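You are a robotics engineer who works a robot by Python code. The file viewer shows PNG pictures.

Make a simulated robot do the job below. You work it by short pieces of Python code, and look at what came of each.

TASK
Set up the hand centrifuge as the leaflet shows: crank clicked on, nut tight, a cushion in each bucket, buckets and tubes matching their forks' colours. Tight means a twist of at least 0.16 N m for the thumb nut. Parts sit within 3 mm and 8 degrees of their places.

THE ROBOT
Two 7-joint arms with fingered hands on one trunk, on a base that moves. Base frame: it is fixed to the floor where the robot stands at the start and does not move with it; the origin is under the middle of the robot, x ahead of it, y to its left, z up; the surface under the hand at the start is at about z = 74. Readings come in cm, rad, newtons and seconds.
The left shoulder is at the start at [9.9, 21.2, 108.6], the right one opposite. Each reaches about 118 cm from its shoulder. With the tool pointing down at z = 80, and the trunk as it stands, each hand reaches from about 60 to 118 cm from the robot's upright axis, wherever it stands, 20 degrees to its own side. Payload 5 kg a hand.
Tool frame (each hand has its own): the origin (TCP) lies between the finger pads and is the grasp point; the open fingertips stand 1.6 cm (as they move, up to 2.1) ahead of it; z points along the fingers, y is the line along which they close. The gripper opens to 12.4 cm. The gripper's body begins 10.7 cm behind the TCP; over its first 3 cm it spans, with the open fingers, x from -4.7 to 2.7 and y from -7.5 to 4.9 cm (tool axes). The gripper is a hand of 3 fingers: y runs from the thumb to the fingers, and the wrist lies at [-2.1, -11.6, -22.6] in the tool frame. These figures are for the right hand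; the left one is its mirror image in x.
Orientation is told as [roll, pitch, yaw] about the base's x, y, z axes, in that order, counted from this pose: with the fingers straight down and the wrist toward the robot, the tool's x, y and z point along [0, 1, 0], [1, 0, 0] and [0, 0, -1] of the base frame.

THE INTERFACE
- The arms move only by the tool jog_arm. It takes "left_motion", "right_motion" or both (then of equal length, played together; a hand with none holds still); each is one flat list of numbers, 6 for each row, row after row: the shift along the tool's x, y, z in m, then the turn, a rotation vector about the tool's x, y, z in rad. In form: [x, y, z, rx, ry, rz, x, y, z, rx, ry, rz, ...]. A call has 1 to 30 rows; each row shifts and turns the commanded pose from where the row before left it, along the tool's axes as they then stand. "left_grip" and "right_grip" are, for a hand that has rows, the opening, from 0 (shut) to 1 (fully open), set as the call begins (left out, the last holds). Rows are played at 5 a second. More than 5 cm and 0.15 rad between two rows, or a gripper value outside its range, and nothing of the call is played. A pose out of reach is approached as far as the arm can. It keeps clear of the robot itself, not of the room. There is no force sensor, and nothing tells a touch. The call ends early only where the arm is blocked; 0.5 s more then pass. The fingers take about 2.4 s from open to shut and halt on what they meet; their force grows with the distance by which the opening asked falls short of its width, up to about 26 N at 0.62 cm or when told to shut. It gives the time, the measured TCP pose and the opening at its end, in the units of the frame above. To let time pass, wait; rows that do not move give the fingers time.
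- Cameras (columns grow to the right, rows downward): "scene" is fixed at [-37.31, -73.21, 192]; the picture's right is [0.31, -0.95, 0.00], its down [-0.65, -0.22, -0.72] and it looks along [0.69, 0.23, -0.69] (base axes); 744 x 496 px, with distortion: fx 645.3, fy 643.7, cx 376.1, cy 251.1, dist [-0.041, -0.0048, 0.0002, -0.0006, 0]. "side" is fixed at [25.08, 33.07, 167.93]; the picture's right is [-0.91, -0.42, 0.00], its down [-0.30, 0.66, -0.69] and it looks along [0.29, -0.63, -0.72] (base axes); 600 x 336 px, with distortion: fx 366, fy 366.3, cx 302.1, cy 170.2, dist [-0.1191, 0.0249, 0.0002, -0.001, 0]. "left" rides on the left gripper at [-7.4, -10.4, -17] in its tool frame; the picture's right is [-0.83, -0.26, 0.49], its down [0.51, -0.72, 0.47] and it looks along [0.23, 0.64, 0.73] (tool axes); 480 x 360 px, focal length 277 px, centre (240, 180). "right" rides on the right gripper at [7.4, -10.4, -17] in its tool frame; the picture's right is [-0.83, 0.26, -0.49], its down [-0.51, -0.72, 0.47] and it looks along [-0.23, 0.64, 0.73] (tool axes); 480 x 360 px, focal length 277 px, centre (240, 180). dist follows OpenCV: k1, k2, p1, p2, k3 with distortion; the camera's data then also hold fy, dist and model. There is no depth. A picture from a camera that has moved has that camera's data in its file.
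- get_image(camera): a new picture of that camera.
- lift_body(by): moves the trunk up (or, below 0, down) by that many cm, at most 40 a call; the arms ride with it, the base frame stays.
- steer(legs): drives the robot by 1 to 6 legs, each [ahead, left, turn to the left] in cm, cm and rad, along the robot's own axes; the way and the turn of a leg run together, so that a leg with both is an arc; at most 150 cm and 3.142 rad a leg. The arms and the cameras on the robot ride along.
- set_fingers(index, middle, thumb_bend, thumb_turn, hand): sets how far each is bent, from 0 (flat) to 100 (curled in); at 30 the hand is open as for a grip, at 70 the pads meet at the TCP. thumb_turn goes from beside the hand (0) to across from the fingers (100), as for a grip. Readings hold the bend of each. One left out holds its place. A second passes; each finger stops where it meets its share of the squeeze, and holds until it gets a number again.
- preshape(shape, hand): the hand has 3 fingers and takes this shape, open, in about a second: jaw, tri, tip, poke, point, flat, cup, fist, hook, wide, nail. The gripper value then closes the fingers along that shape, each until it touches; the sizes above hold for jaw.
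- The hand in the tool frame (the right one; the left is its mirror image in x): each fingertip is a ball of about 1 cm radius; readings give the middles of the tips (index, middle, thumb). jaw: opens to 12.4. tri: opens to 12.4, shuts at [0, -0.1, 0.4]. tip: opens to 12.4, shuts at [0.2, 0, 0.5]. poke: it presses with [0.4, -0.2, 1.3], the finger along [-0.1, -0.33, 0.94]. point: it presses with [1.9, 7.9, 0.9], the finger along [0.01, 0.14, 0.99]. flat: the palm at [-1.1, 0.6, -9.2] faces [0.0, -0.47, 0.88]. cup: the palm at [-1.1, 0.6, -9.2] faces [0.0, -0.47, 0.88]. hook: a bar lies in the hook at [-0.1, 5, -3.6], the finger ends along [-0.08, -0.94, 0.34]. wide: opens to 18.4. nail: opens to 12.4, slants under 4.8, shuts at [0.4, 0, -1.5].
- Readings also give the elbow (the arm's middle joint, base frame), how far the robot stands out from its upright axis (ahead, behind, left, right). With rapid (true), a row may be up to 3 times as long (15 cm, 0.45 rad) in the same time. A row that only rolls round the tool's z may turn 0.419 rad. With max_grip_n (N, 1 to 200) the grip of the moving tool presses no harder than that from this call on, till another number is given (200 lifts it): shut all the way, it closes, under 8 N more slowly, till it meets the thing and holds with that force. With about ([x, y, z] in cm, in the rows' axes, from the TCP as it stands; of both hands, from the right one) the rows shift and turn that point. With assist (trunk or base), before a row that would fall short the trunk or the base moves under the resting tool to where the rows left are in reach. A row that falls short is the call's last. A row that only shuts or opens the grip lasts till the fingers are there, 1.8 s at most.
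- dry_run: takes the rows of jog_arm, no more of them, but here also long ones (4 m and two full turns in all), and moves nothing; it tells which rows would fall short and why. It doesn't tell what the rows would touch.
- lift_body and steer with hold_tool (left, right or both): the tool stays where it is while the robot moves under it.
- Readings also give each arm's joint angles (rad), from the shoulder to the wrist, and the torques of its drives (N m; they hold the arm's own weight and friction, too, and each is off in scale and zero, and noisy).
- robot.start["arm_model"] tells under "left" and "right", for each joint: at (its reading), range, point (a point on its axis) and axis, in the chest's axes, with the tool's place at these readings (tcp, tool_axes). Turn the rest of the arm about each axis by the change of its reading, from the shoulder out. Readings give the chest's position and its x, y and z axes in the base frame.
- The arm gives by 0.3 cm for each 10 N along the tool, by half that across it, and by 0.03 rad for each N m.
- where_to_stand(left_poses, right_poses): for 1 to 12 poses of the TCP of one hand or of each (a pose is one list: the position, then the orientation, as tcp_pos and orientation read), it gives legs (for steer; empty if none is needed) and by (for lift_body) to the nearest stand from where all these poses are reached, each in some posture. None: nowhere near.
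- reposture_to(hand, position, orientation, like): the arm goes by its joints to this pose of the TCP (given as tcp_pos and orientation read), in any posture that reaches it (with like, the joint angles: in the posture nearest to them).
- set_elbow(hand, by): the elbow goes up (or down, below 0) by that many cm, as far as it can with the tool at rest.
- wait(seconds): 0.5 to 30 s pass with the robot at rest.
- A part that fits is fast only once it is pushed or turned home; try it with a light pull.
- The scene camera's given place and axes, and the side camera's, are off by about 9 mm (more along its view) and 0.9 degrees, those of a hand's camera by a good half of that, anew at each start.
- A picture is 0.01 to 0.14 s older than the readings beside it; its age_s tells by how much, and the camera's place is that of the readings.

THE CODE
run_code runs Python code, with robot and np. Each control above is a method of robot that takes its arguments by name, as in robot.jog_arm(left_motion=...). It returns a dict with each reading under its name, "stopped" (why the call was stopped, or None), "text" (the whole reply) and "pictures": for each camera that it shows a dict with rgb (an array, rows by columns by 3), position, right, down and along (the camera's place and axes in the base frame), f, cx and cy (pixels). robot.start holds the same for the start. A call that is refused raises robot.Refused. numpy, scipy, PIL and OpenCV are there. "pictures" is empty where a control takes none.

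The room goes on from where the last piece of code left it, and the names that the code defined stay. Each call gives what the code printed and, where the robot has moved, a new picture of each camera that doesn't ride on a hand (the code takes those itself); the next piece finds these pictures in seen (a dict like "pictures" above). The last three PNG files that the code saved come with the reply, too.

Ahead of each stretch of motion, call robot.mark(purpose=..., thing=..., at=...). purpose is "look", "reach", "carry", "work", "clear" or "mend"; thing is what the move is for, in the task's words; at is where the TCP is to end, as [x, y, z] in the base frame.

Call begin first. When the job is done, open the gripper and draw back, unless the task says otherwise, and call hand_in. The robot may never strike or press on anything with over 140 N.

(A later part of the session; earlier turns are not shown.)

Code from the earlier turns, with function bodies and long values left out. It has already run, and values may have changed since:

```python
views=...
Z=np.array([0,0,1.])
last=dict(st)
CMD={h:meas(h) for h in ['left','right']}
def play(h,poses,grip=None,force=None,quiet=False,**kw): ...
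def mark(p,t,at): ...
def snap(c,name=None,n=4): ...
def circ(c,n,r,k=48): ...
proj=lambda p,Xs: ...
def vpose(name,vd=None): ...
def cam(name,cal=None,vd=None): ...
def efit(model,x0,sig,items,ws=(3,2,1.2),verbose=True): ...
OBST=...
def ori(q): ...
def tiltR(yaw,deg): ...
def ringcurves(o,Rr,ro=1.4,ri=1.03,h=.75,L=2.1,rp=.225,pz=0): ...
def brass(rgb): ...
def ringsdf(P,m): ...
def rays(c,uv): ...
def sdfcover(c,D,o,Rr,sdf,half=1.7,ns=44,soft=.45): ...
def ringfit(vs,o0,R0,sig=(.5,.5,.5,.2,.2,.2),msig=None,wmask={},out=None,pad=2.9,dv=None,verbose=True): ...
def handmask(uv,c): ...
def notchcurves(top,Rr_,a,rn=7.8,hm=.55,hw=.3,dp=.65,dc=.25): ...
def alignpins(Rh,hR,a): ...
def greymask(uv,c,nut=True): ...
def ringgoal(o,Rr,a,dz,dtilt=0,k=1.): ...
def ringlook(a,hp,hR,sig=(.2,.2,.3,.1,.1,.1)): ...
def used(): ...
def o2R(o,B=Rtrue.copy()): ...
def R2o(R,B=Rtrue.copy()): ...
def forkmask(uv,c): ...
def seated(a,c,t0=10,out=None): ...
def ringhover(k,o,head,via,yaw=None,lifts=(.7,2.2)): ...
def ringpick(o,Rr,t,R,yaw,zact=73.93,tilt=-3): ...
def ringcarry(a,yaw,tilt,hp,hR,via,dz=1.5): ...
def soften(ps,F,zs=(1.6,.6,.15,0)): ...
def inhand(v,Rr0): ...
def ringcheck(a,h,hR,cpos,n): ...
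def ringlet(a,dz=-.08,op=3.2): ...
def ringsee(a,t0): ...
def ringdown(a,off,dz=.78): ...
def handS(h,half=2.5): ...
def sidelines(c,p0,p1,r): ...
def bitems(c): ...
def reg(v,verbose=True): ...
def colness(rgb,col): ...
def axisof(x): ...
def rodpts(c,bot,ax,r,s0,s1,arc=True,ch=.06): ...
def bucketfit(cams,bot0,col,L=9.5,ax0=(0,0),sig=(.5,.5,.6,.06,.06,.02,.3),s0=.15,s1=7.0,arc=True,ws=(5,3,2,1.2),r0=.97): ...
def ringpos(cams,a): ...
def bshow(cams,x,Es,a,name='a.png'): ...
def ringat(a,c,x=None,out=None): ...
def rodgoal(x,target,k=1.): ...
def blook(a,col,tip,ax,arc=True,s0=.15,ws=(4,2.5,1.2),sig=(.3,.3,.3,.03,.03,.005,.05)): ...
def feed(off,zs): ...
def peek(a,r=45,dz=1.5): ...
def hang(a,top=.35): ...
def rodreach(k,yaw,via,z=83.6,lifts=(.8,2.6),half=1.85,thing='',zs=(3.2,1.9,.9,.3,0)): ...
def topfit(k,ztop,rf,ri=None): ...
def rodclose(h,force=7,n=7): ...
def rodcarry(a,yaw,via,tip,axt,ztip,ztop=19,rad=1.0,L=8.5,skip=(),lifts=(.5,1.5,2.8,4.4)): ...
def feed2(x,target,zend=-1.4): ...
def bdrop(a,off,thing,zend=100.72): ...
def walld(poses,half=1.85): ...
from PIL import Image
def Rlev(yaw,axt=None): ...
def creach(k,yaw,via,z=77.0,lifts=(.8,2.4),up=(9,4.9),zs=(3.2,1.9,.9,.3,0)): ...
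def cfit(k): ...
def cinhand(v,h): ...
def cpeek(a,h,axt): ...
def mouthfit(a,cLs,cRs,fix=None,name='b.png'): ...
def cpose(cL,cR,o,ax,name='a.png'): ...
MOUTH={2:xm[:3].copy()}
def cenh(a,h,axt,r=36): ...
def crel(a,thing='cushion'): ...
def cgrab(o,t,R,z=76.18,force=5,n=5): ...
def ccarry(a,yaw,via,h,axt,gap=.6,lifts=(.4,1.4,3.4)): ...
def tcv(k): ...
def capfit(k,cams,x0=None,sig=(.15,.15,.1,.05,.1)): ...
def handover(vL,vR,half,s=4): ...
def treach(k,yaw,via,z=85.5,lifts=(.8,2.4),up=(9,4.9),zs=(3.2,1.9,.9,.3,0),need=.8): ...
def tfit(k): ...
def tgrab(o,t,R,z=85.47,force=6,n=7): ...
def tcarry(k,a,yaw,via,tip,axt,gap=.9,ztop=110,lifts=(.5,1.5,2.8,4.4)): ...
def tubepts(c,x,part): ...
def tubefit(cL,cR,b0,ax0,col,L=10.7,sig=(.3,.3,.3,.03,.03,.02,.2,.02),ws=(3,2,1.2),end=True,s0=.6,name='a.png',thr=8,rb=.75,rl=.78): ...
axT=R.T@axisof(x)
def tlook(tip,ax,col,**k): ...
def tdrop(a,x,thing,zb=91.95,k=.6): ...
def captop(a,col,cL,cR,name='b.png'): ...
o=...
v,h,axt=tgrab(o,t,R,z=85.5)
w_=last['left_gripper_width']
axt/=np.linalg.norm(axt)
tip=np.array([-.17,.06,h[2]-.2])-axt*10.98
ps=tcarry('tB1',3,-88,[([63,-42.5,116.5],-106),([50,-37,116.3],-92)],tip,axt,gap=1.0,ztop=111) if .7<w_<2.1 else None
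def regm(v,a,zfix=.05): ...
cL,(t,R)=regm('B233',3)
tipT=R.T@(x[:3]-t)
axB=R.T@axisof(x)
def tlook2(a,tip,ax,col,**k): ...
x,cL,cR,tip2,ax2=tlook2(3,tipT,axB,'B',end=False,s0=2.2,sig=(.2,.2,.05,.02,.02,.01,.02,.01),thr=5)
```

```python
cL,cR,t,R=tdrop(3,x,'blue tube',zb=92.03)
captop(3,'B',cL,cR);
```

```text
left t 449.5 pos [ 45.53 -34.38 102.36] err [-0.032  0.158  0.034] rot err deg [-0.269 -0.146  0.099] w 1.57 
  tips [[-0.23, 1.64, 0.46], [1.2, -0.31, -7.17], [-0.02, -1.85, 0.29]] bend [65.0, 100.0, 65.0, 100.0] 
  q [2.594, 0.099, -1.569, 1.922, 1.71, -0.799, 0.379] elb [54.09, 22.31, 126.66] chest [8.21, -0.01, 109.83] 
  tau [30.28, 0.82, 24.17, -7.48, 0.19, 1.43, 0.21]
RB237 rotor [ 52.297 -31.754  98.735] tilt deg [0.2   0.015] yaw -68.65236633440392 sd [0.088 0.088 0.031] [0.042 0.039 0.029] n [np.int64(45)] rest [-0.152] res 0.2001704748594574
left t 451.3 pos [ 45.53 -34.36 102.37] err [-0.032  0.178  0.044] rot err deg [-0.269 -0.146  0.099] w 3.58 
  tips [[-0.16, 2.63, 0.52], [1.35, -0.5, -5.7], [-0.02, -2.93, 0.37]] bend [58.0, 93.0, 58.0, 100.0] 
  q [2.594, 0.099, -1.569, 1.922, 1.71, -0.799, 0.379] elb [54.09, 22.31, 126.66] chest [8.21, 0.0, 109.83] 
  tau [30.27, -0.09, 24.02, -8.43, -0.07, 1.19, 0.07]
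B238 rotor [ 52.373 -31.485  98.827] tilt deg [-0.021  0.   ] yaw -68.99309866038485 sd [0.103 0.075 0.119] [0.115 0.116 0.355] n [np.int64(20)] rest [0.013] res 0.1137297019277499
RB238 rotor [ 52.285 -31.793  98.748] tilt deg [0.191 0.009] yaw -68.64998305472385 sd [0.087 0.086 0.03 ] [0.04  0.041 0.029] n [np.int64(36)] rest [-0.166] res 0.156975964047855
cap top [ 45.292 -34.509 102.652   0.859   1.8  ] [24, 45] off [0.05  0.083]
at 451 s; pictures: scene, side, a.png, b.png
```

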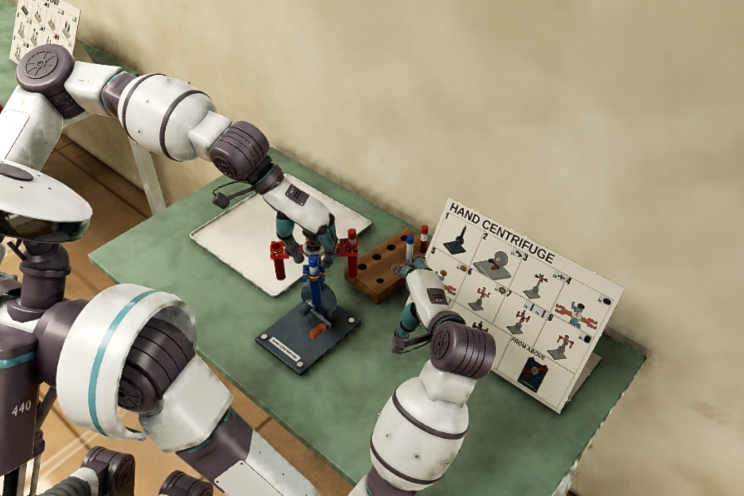

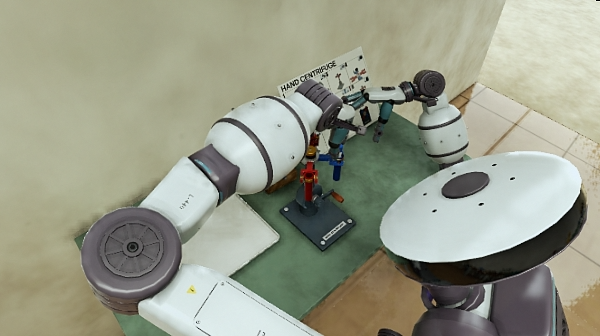

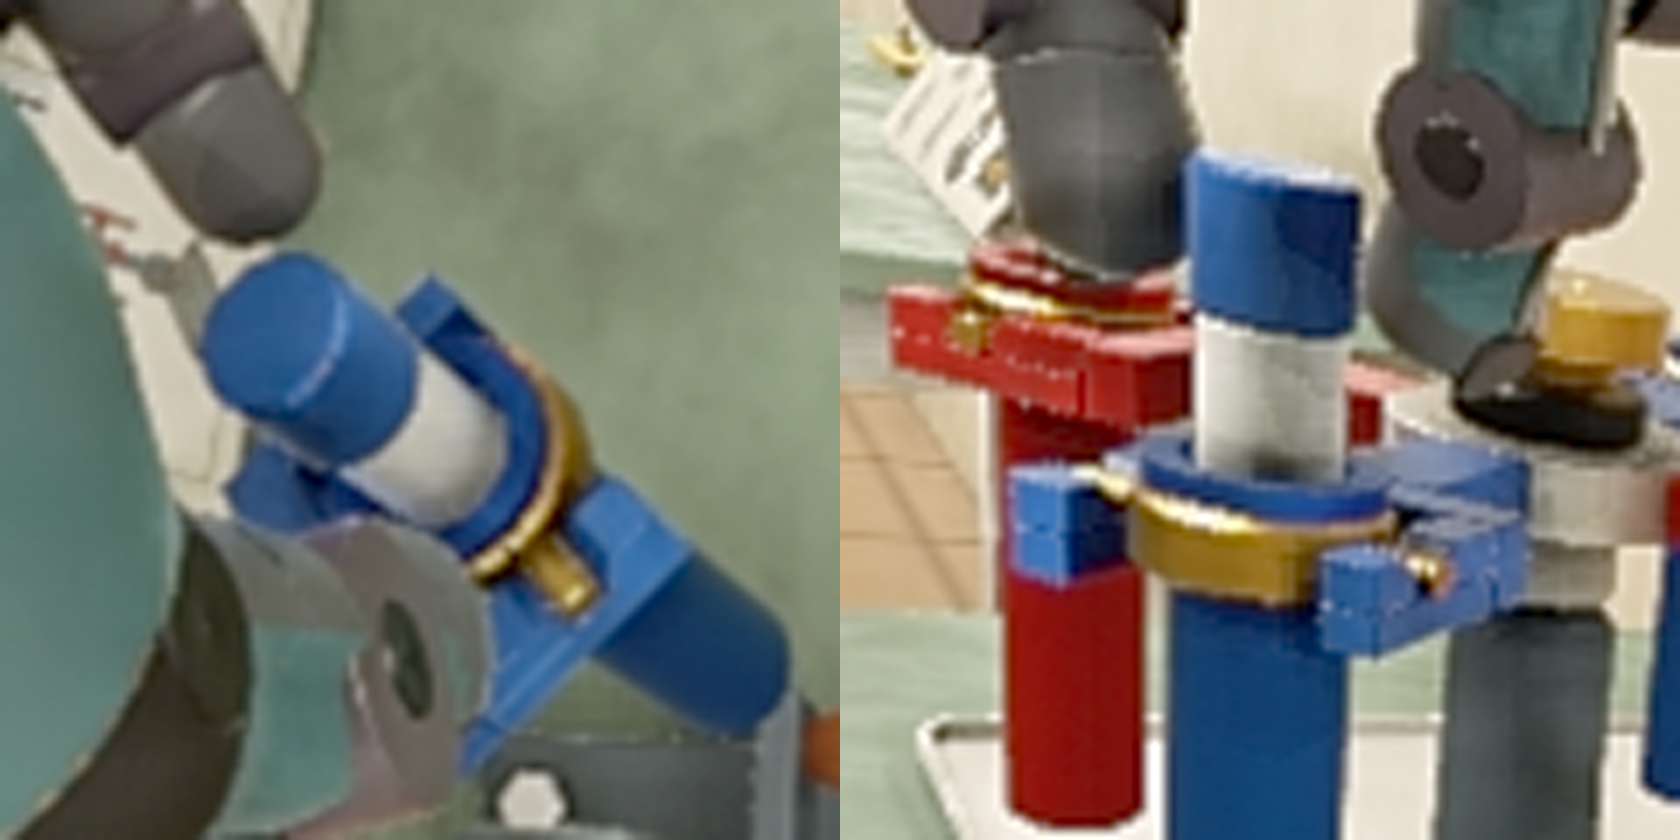

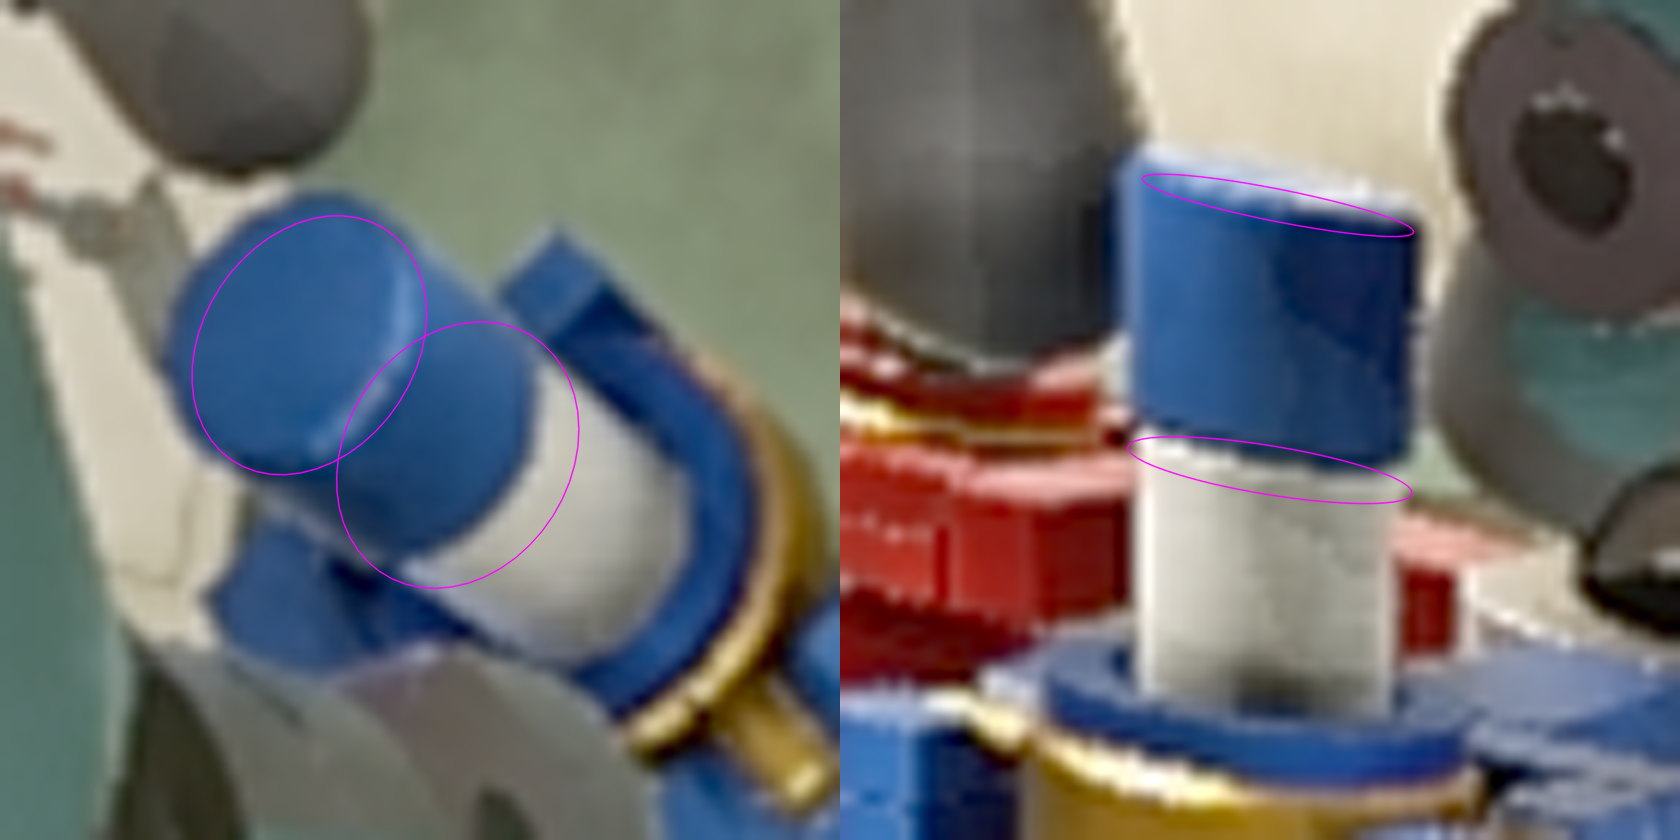

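```python
ps=treach('tB2',-88,[(np.array([52,-36,107.3]),Rlev(-88)),(np.array([65,-41,107.]),Rlev(-88)),(np.array([74.2,-46,102.5]),Rlev(-88))],lifts=(.8,2.2,3.6),z=85.36)
if ps:
    mark('reach','blue tube',ps[-1][0]);play('left',ps,grip=3.5/12.4,force=200);o,t,R=tfit('tB2')
```

```text
23 [((1.5, 13), 'leafL'), ((2.4, 19), 'tR2'), ((3.0, 0), 'tb3'), ((3.2, 2), 'tb0')] wall 8.6
left t 456.4 pos [ 74.9  -46.92  85.49] err [ 0.003 -0.077  0.13 ] rot err deg [-0.209  0.005 -0.007] w 3.59 
  tips [[-0.16, 2.63, 0.52], [1.3, -0.32, -5.67], [-0.02, -2.93, 0.37]] bend [58.0, 93.0, 58.0, 100.0] 
  q [2.194, -0.279, -1.585, 0.862, 1.887, -0.922, -0.504] elb [54.99, 4.61, 107.72] chest [8.39, 0.06, 109.69] 
  tau [41.44, -5.35, 21.16, -2.36, 1.03, 1.03, 0.17]
tB2 cap [ 74.826 -46.8    85.893   0.862   1.8  ] [90] off [ 0.004 -0.034  0.   ] in tool [-0.059 -0.071 -0.396] hand err [-0.009 -0.047  0.141]
at 456 s; pictures: scene, side, a.png
```

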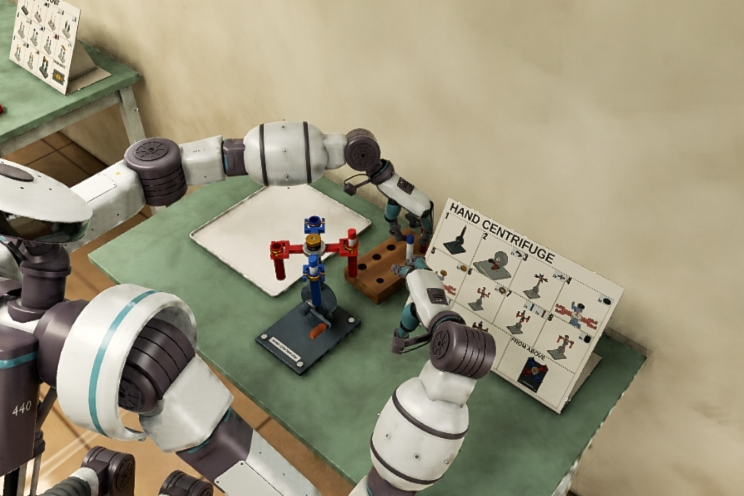

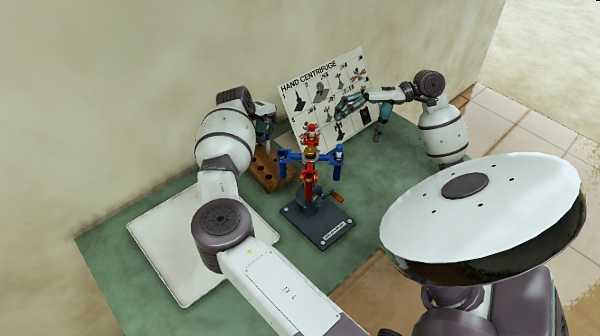

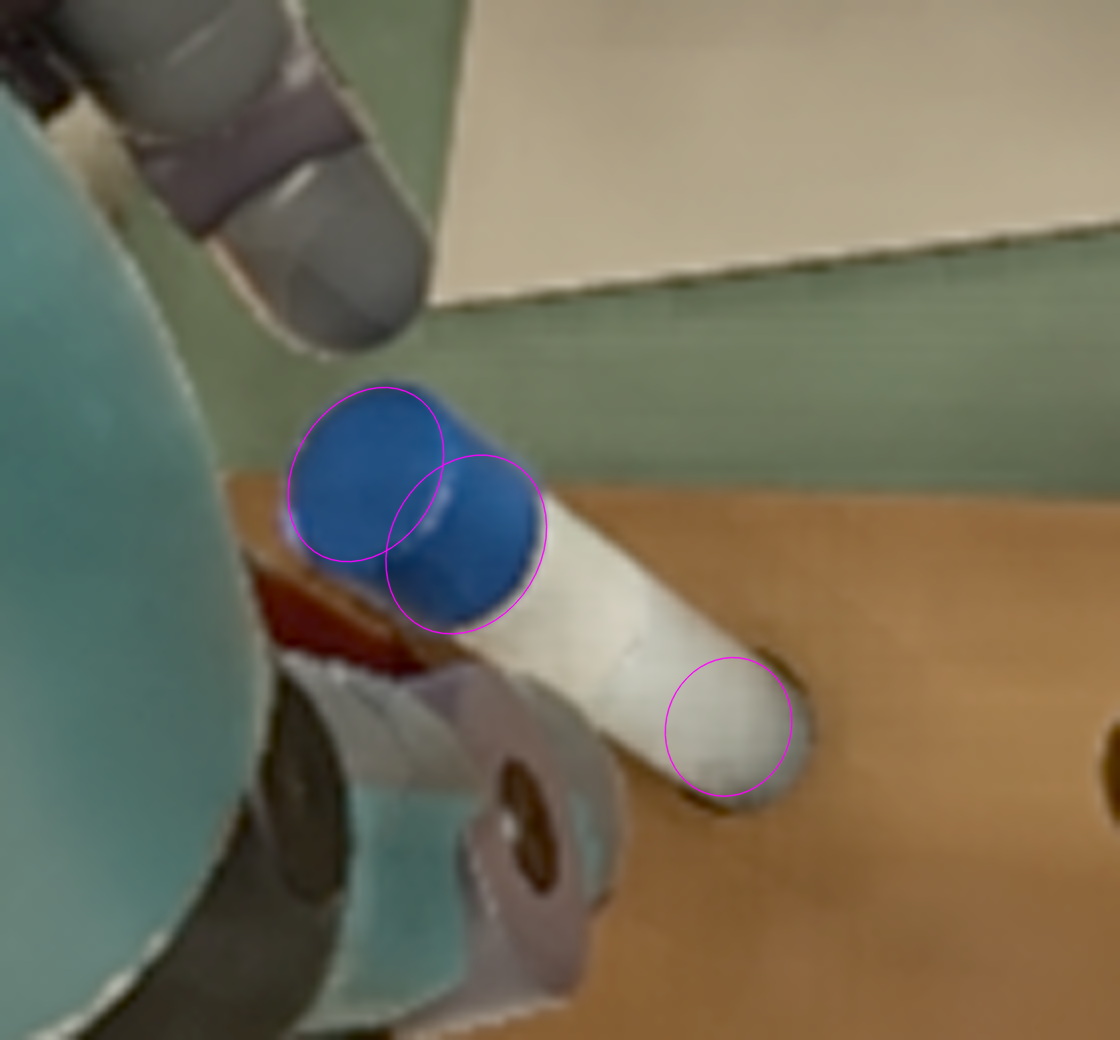

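```python
v,h,axt=tgrab(o,t,R,z=85.48)
Image.open('a.png').save('b.png')
w_=last['left_gripper_width']
axt=np.array([-.004,.064,-.998]);axt/=np.linalg.norm(axt);tip=np.array([-.22,.04,h[2]-.19])-axt*10.95;print(tip,axt)
ps=tcarry('tB2',1,-80,[([69,-39.5,113.5],-85)],tip,axt,gap=1.0,ztop=106) if .7<w_<2.1 else None
if ps:
    mark('carry','blue tube',ps[-1][0]-Z*8.3);play('left',ps);del OBST['tB2']
    x,cL,cR,tipT,axB=tlook(tip,axt,'B',sig=(.3,.3,.1,.03,.03,.01,.02,.01),thr=5,ws=(2.5,1.5,1.))
```

```text
left t 458.9 pos [ 75.02 -46.77  85.44] err [0.071 0.061 0.098] rot err deg [-0.209  0.005 -0.007] w 1.3 
  tips [[-0.28, 1.54, 0.45], [1.37, -0.38, -7.1], [0.01, -1.9, 0.3]] bend [65.0, 100.0, 65.0, 100.0] 
  q [2.194, -0.279, -1.583, 0.86, 1.887, -0.923, -0.508] elb [55.08, 4.18, 108.15] chest [8.39, 0.05, 109.68] 
  tau [41.23, -6.1, 21.02, -0.04, 0.75, 1.0, 0.14]
top in tool [-0.143  0.093 -0.394] z 85.49437562475556
[-0.176 -0.661 10.343] [-0.004  0.064 -0.998]
21 [((2.3, 0), ('hand', 'leafL')), ((2.8, 12), ('held', 'bk1')), ((3.3, 12), ('held', 'pr1-1')), ((3.4, 0), ('held', 'tR2'))] wall 8.5
left t 463.5 pos [ 59.79 -28.82 110.5 ] err [-0.065  0.009 -0.033] rot err deg [-0.217  0.252 -0.011] w 1.3 
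  tips [[-0.28, 1.54, 0.45], [1.37, -0.38, -7.1], [0.01, -1.9, 0.3]] bend [65.0, 100.0, 65.0, 100.0] 
  q [2.606, 0.218, -1.531, 1.695, 1.902, -0.935, 0.129] elb [53.2, 27.95, 127.44] chest [8.28, 0.12, 109.89] 
  tau [36.24, -1.69, 25.28, -9.31, 0.47, 1.11, 0.07]
B242 rotor [ 52.425 -31.646  98.924] tilt deg [-0.206 -0.276] yaw -68.75305276053619 sd [0.005 0.012 0.03 ] [0.172 0.15  0.05 ] n [np.int64(291)] rest [-0.15] res 0.24729023691371532
RB242 rotor [ 52.293 -31.792  98.751] tilt deg [0.194 0.003] yaw -68.65148760002945 sd [0.079 0.07  0.028] [0.039 0.04  0.029] n [np.int64(48)] rest [-0.087] res 0.14135102476523154
bottom [ 59.42  -28.76  100.186] lean [0.764 0.297] rb,L,rl [ 0.683 10.756  0.699] sd [0.012 0.012 0.019] n [53, 34, 9, 69, 71, 10] res 0.12
bottom off mouth [-0.251  0.11   0.936]
tip in tool [-0.322 -0.769 10.178] axis [ 0.003  0.067 -0.998] hand err [-0.043  0.075  0.04 ]
at 463 s; pictures: scene, side, b.png, a.png
```

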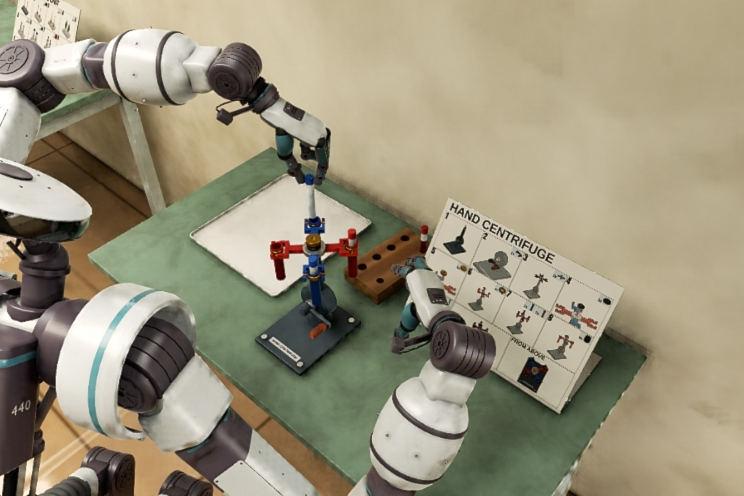

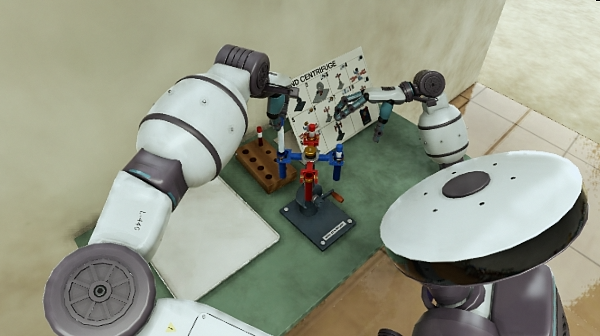

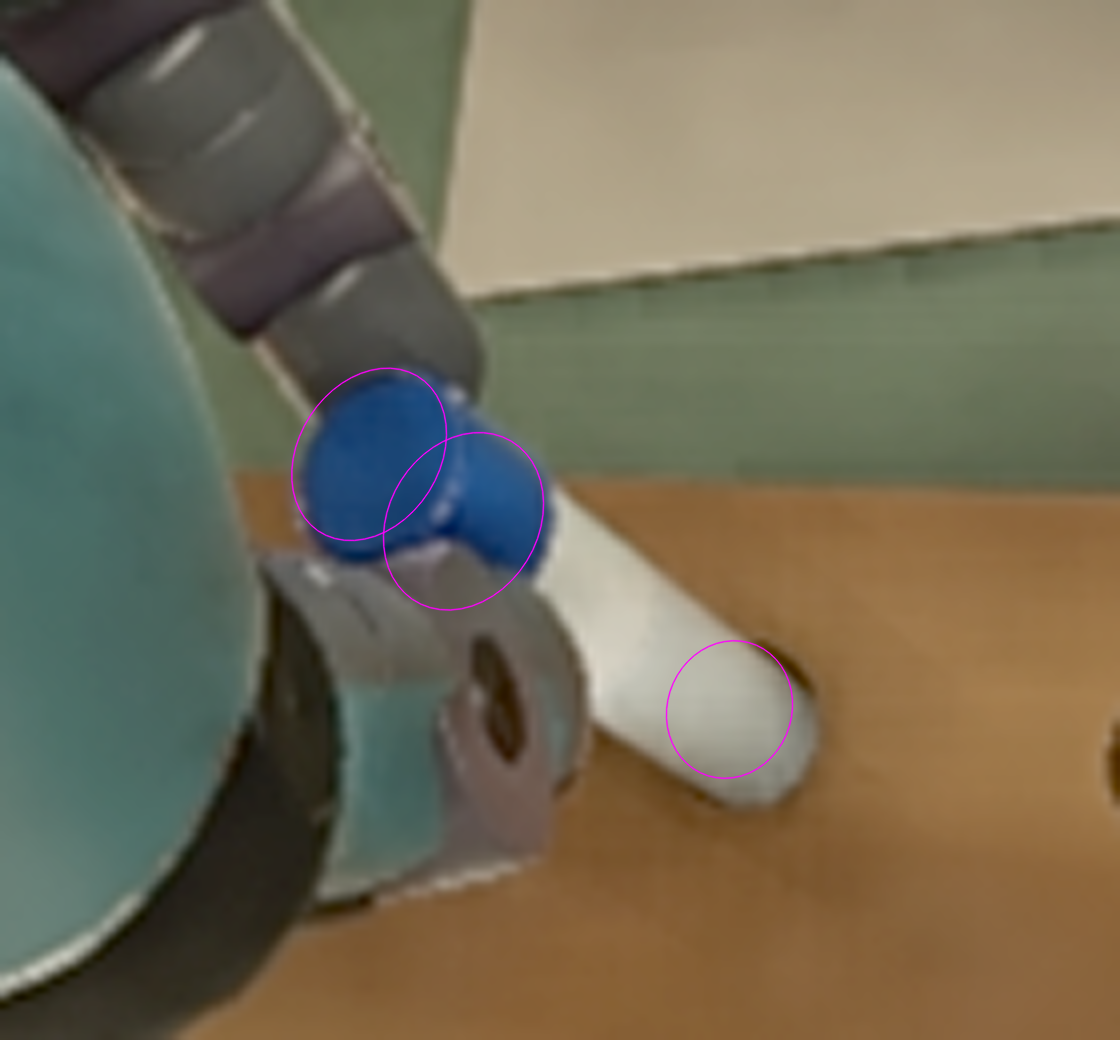

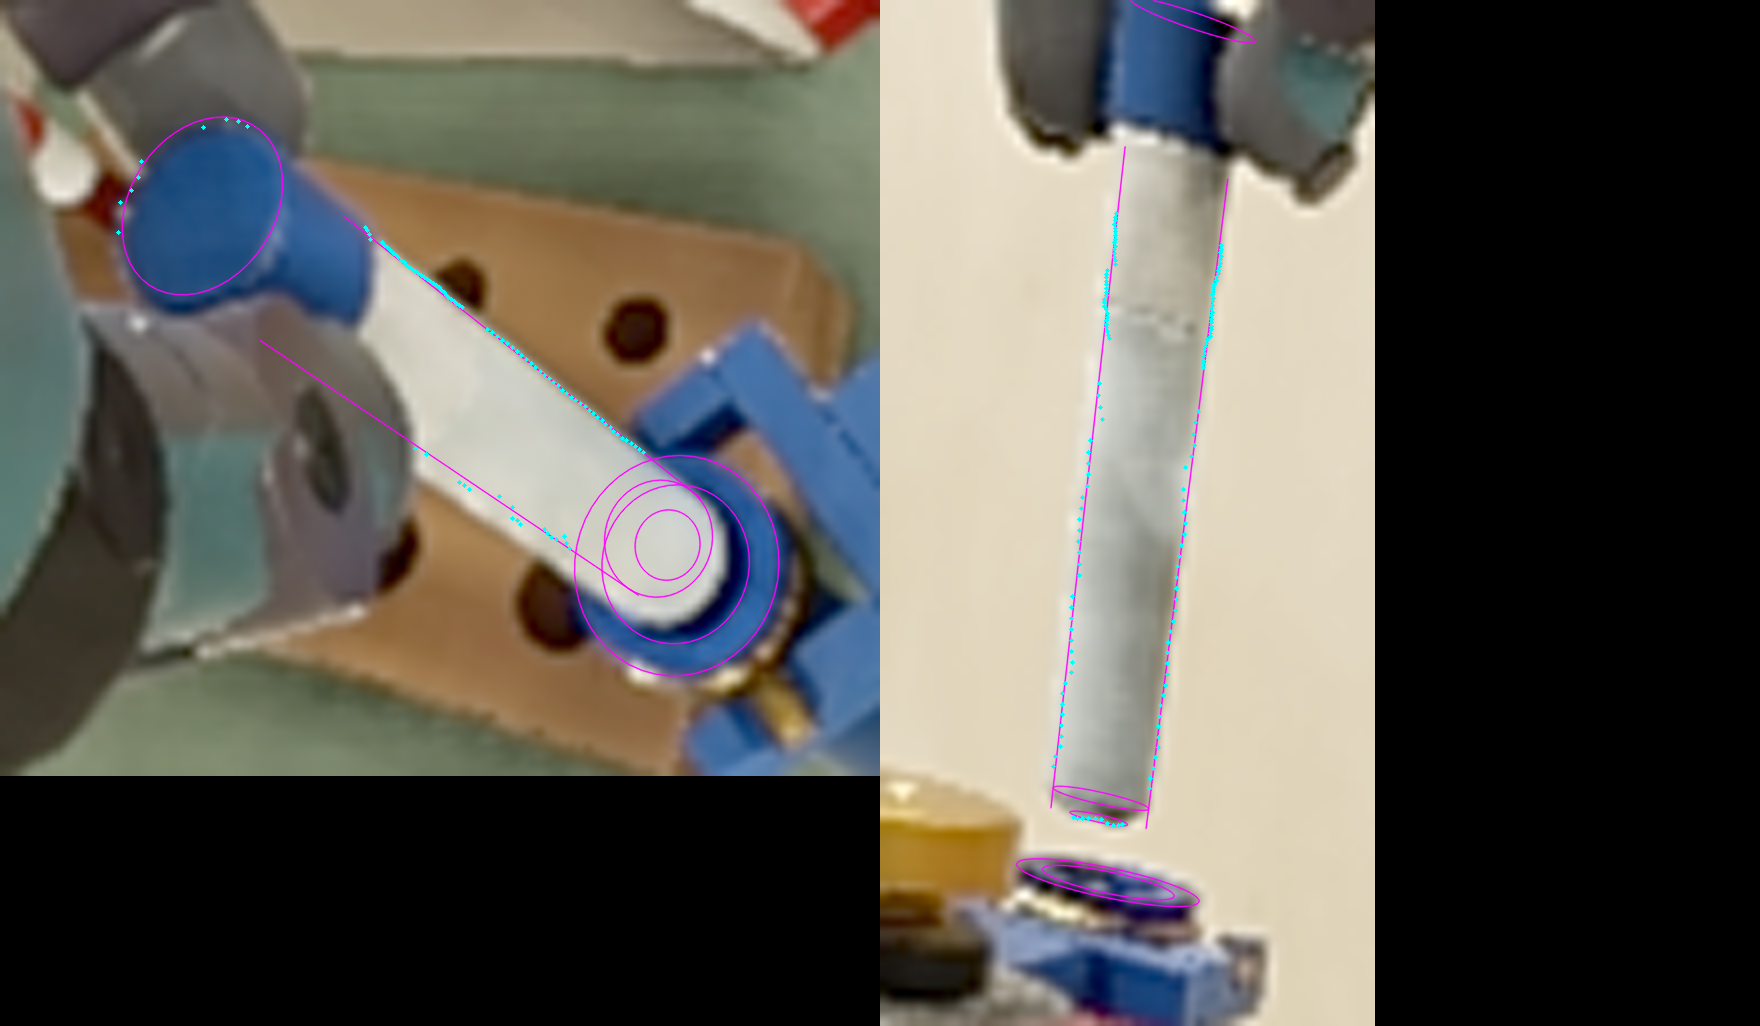

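```python
cL,(t,R)=reg('B242',False)
x=tubefit(cL,cR,x[:3]+[.15,.13,0],R@axt,'B',L=10.95,sig=(.3,.3,.05,.03,.03,.002,.005,.002),thr=8,ws=(3,2,1.2),rb=.77,rl=.77)
tipT=R.T@(x[:3]-t);axB=R.T@axisof(x);print(tipT,axB)
```

```text
bottom [ 59.472 -28.582 100.167] lean [ 0.447 -0.254] rb,L,rl [ 0.789 10.948  0.77 ] sd [0.012 0.012 0.02 ] n [68, 35, 8, 53, 56, 10] res 0.15
bottom off mouth [-0.2    0.288  0.917]
[-0.24  -0.937 10.184] [-0.005  0.076 -0.997]
at 463 s; pictures: a.png
```

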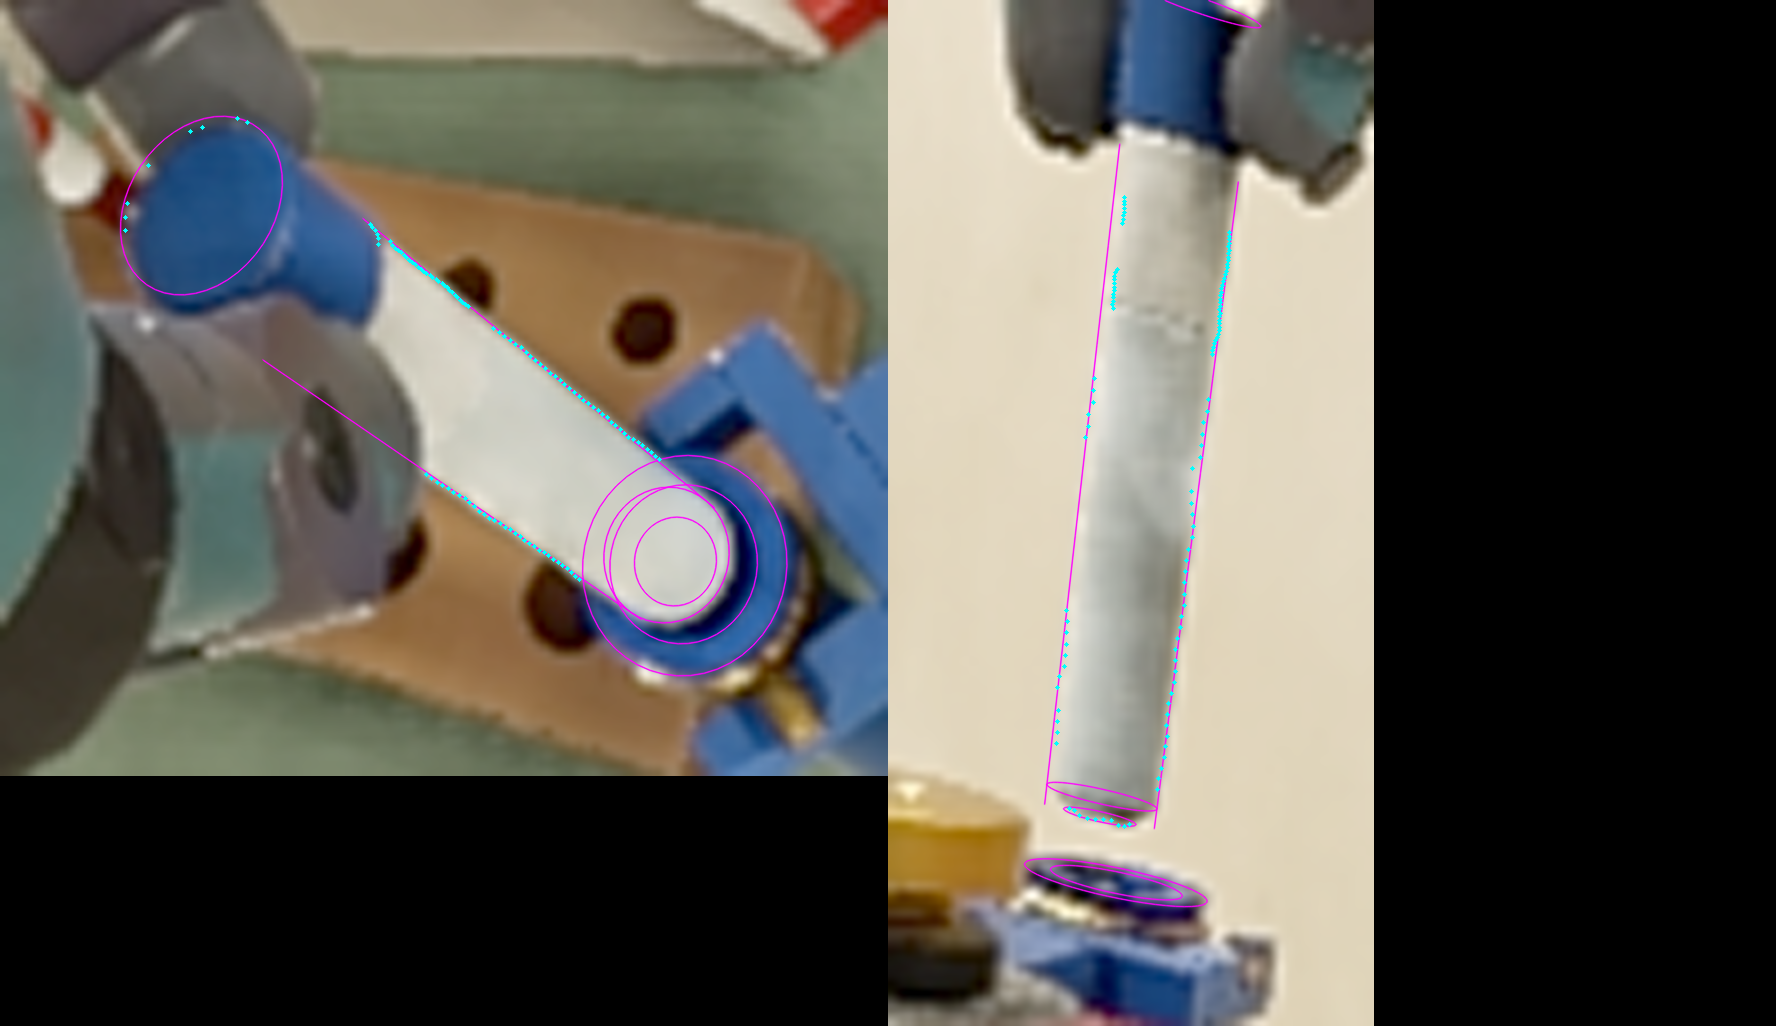

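```python
x[:2]=MOUTH[1][:2]+[-.15,.22];tipT=R.T@(x[:3]-t)
feed2(x,MOUTH[1]+[-.05,0,0],-1.4)
n=len(views);snap('left','B%d'%n,n=8);snap('right','RB%d'%n,n=10)
cL,(t,R)=reg('B%d'%n);cR,_=reg('RB%d'%n)
x=tubefit(cL,cR,t+R@tipT,R@axB,'B',L=10.95,sig=(.15,.15,.03,.02,.02,.002,.005,.002),thr=6,ws=(2,1.5,1.2),rb=.75,rl=.75,end=False,s0=2.2)
print(R.T@(x[:3]-t),tipT,'hand err',vpose('B%d'%n)[0]-CMD['left'][0])
```

```text
left t 465.5 pos [ 59.95 -28.97 108.29] err [0.075 0.034 0.071] rot err deg [-0.229 -0.103  0.039] w 1.1 
  tips [[-0.29, 1.41, 0.59], [1.34, -0.36, -7.14], [0.0, -1.89, 0.42]] bend [65.0, 100.0, 65.0, 100.0] 
  q [2.594, 0.223, -1.562, 1.726, 1.864, -0.892, 0.148] elb [53.84, 28.36, 126.97] chest [8.27, 0.09, 109.94] 
  tau [35.28, -1.12, 25.17, -8.52, 0.21, 1.25, 0.21]
B244 rotor [ 52.589 -31.583  98.953] tilt deg [-0.393 -0.224] yaw -68.70464606504844 sd [0.005 0.012 0.027] [0.156 0.147 0.048] n [np.int64(264)] rest [-0.146] res 0.24946008677457665
RB244 rotor [ 52.356 -31.732  98.727] tilt deg [0.202 0.016] yaw -68.65501680202973 sd [0.084 0.075 0.029] [0.042 0.039 0.029] n [np.int64(55)] rest [-0.14] res 0.15290970138703133
bottom [ 59.595 -28.941  97.744] lean [-0.354  0.994] rb,L,rl [ 0.788 10.95   0.764] sd [0.017 0.017 0.031] n [68, 34, 8, 45, 64] res 0.12
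bottom off mouth [-0.076 -0.071 -1.506]
[-0.227 -0.845 10.257] [-0.203 -0.861 10.189] hand err [0.081 0.125 0.051]
at 465 s; pictures: scene, side, a.png
```

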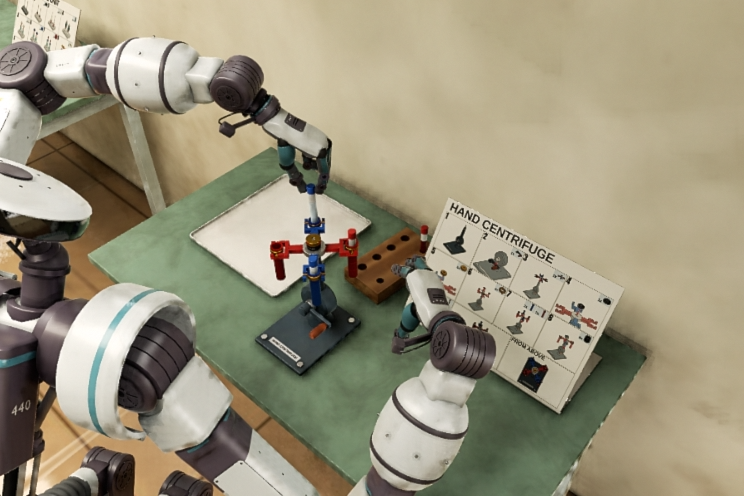

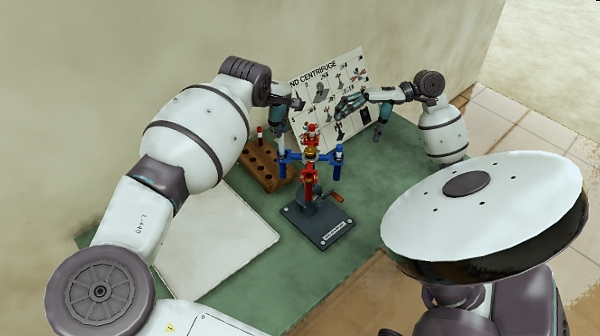

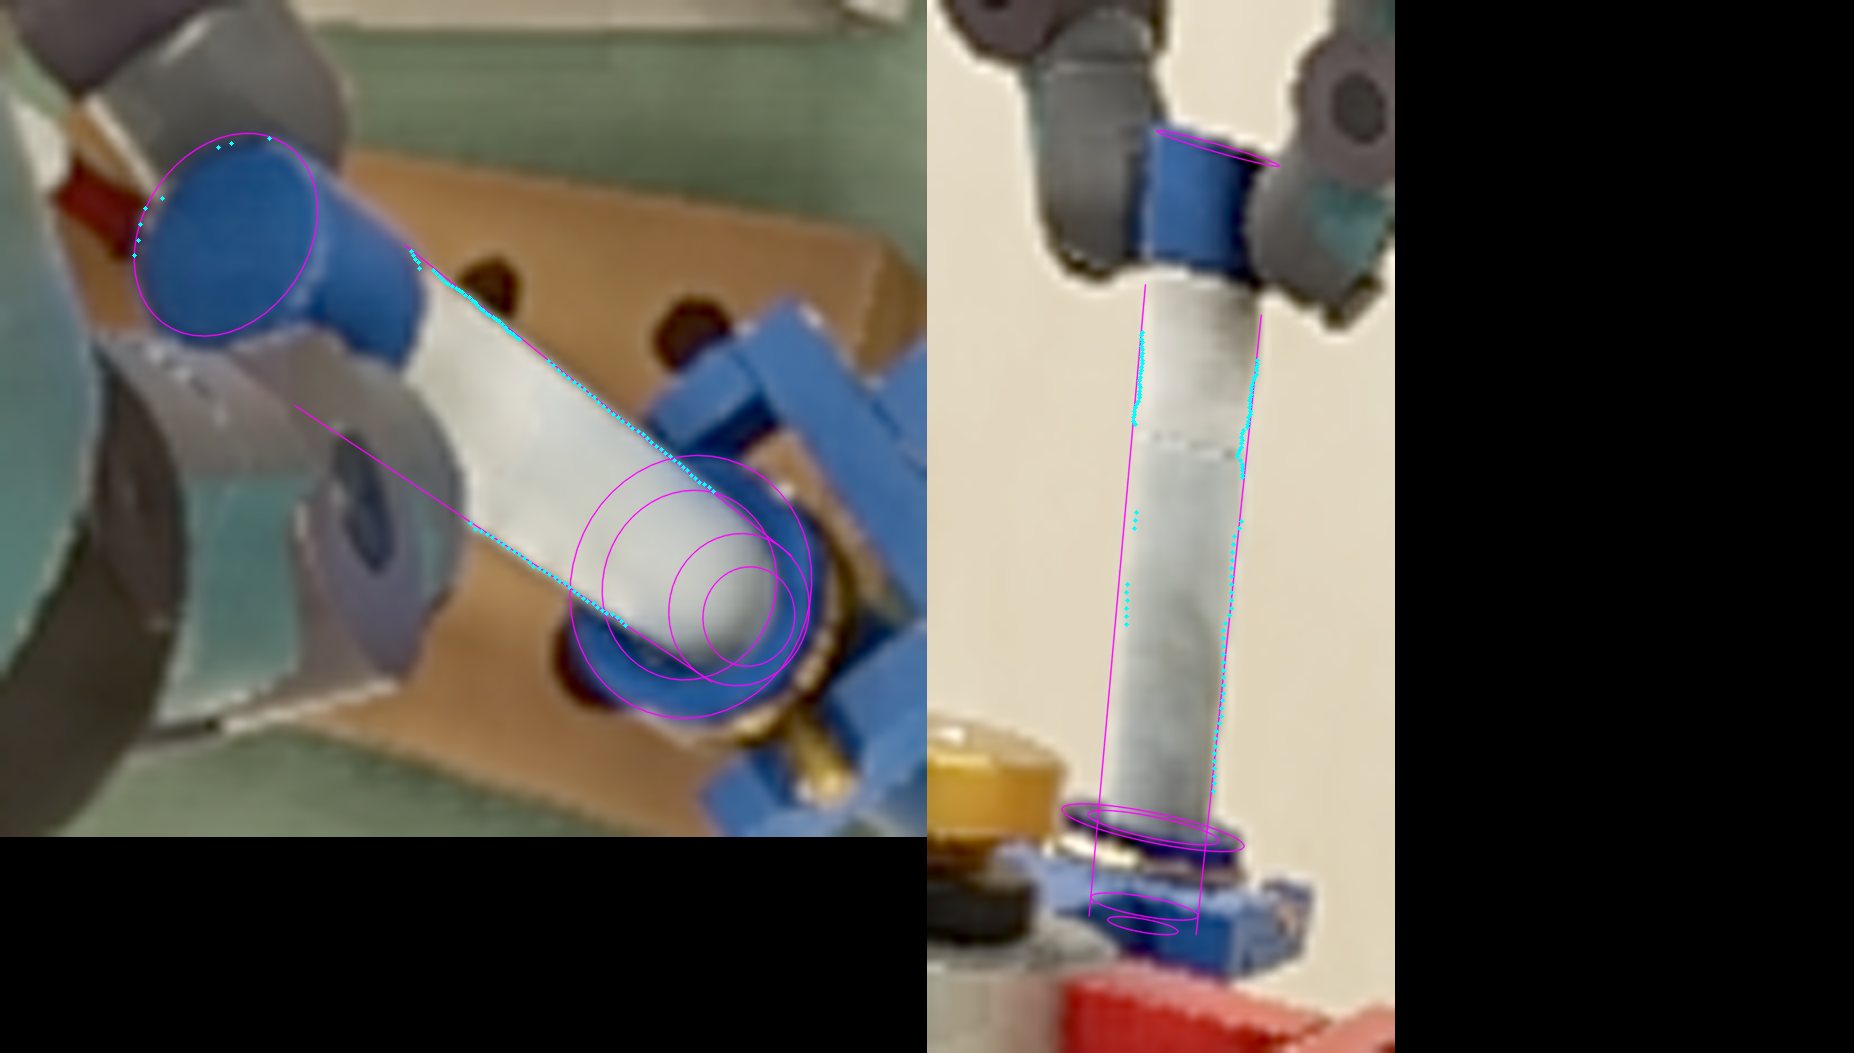

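```python
x2=x.copy();x2[:2]=MOUTH[1][:2]+[-.08,.05];x2[3:5]=0;x2[2]+=.04
cL,cR,t,R=tdrop(1,x2,'blue tube',zb=92.03)
captop(1,'B',cL,cR);
```

```text
left t 467.1 pos [ 60.01 -28.9  102.53] err [0.087 0.134 0.065] rot err deg [-0.249  0.01   0.03 ] w 1.11 
  tips [[-0.29, 1.41, 0.59], [1.34, -0.36, -7.14], [0.0, -1.89, 0.42]] bend [65.0, 100.0, 65.0, 100.0] 
  q [2.543, 0.225, -1.618, 1.77, 1.78, -0.826, 0.183] elb [54.33, 28.2, 124.26] chest [8.29, 0.11, 109.85] 
  tau [35.99, -1.87, 25.25, -7.68, 0.18, 1.56, 0.08]
RB246 rotor [ 52.32  -31.765  98.744] tilt deg [0.193 0.013] yaw -68.65131559155105 sd [0.078 0.07  0.027] [0.041 0.04  0.029] n [np.int64(50)] rest [-0.076] res 0.09279772201395028
left t 469.1 pos [ 60.04 -28.88 102.51] err [0.117 0.154 0.045] rot err deg [-0.249  0.01   0.03 ] w 3.28 
  tips [[-0.1, 2.79, 0.63], [1.23, -0.53, -5.72], [-0.01, -2.91, 0.41]] bend [57.0, 93.0, 59.0, 100.0] 
  q [2.543, 0.225, -1.618, 1.77, 1.78, -0.826, 0.183] elb [54.33, 28.2, 124.26] chest [8.29, 0.11, 109.85] 
  tau [35.75, -1.39, 24.34, -6.42, 0.41, 1.14, 0.12]
B247 rotor [ 52.492 -31.586  98.891] tilt deg [-0.255 -0.178] yaw -68.79037467519956 sd [0.005 0.013 0.023] [0.12  0.11  0.047] n [np.int64(244)] rest [-0.144] res 0.32410248040264045
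RB247 rotor [ 52.298 -31.789  98.748] tilt deg [0.197 0.01 ] yaw -68.652730550763 sd [0.078 0.069 0.027] [0.04  0.039 0.029] n [np.int64(51)] rest [-0.09] res 0.09543773784071874
cap top [ 59.716 -28.997 102.738   0.846   1.845] [84, 38] off [ 0.045 -0.127]
at 469 s; pictures: scene, side, a.png, b.png
```

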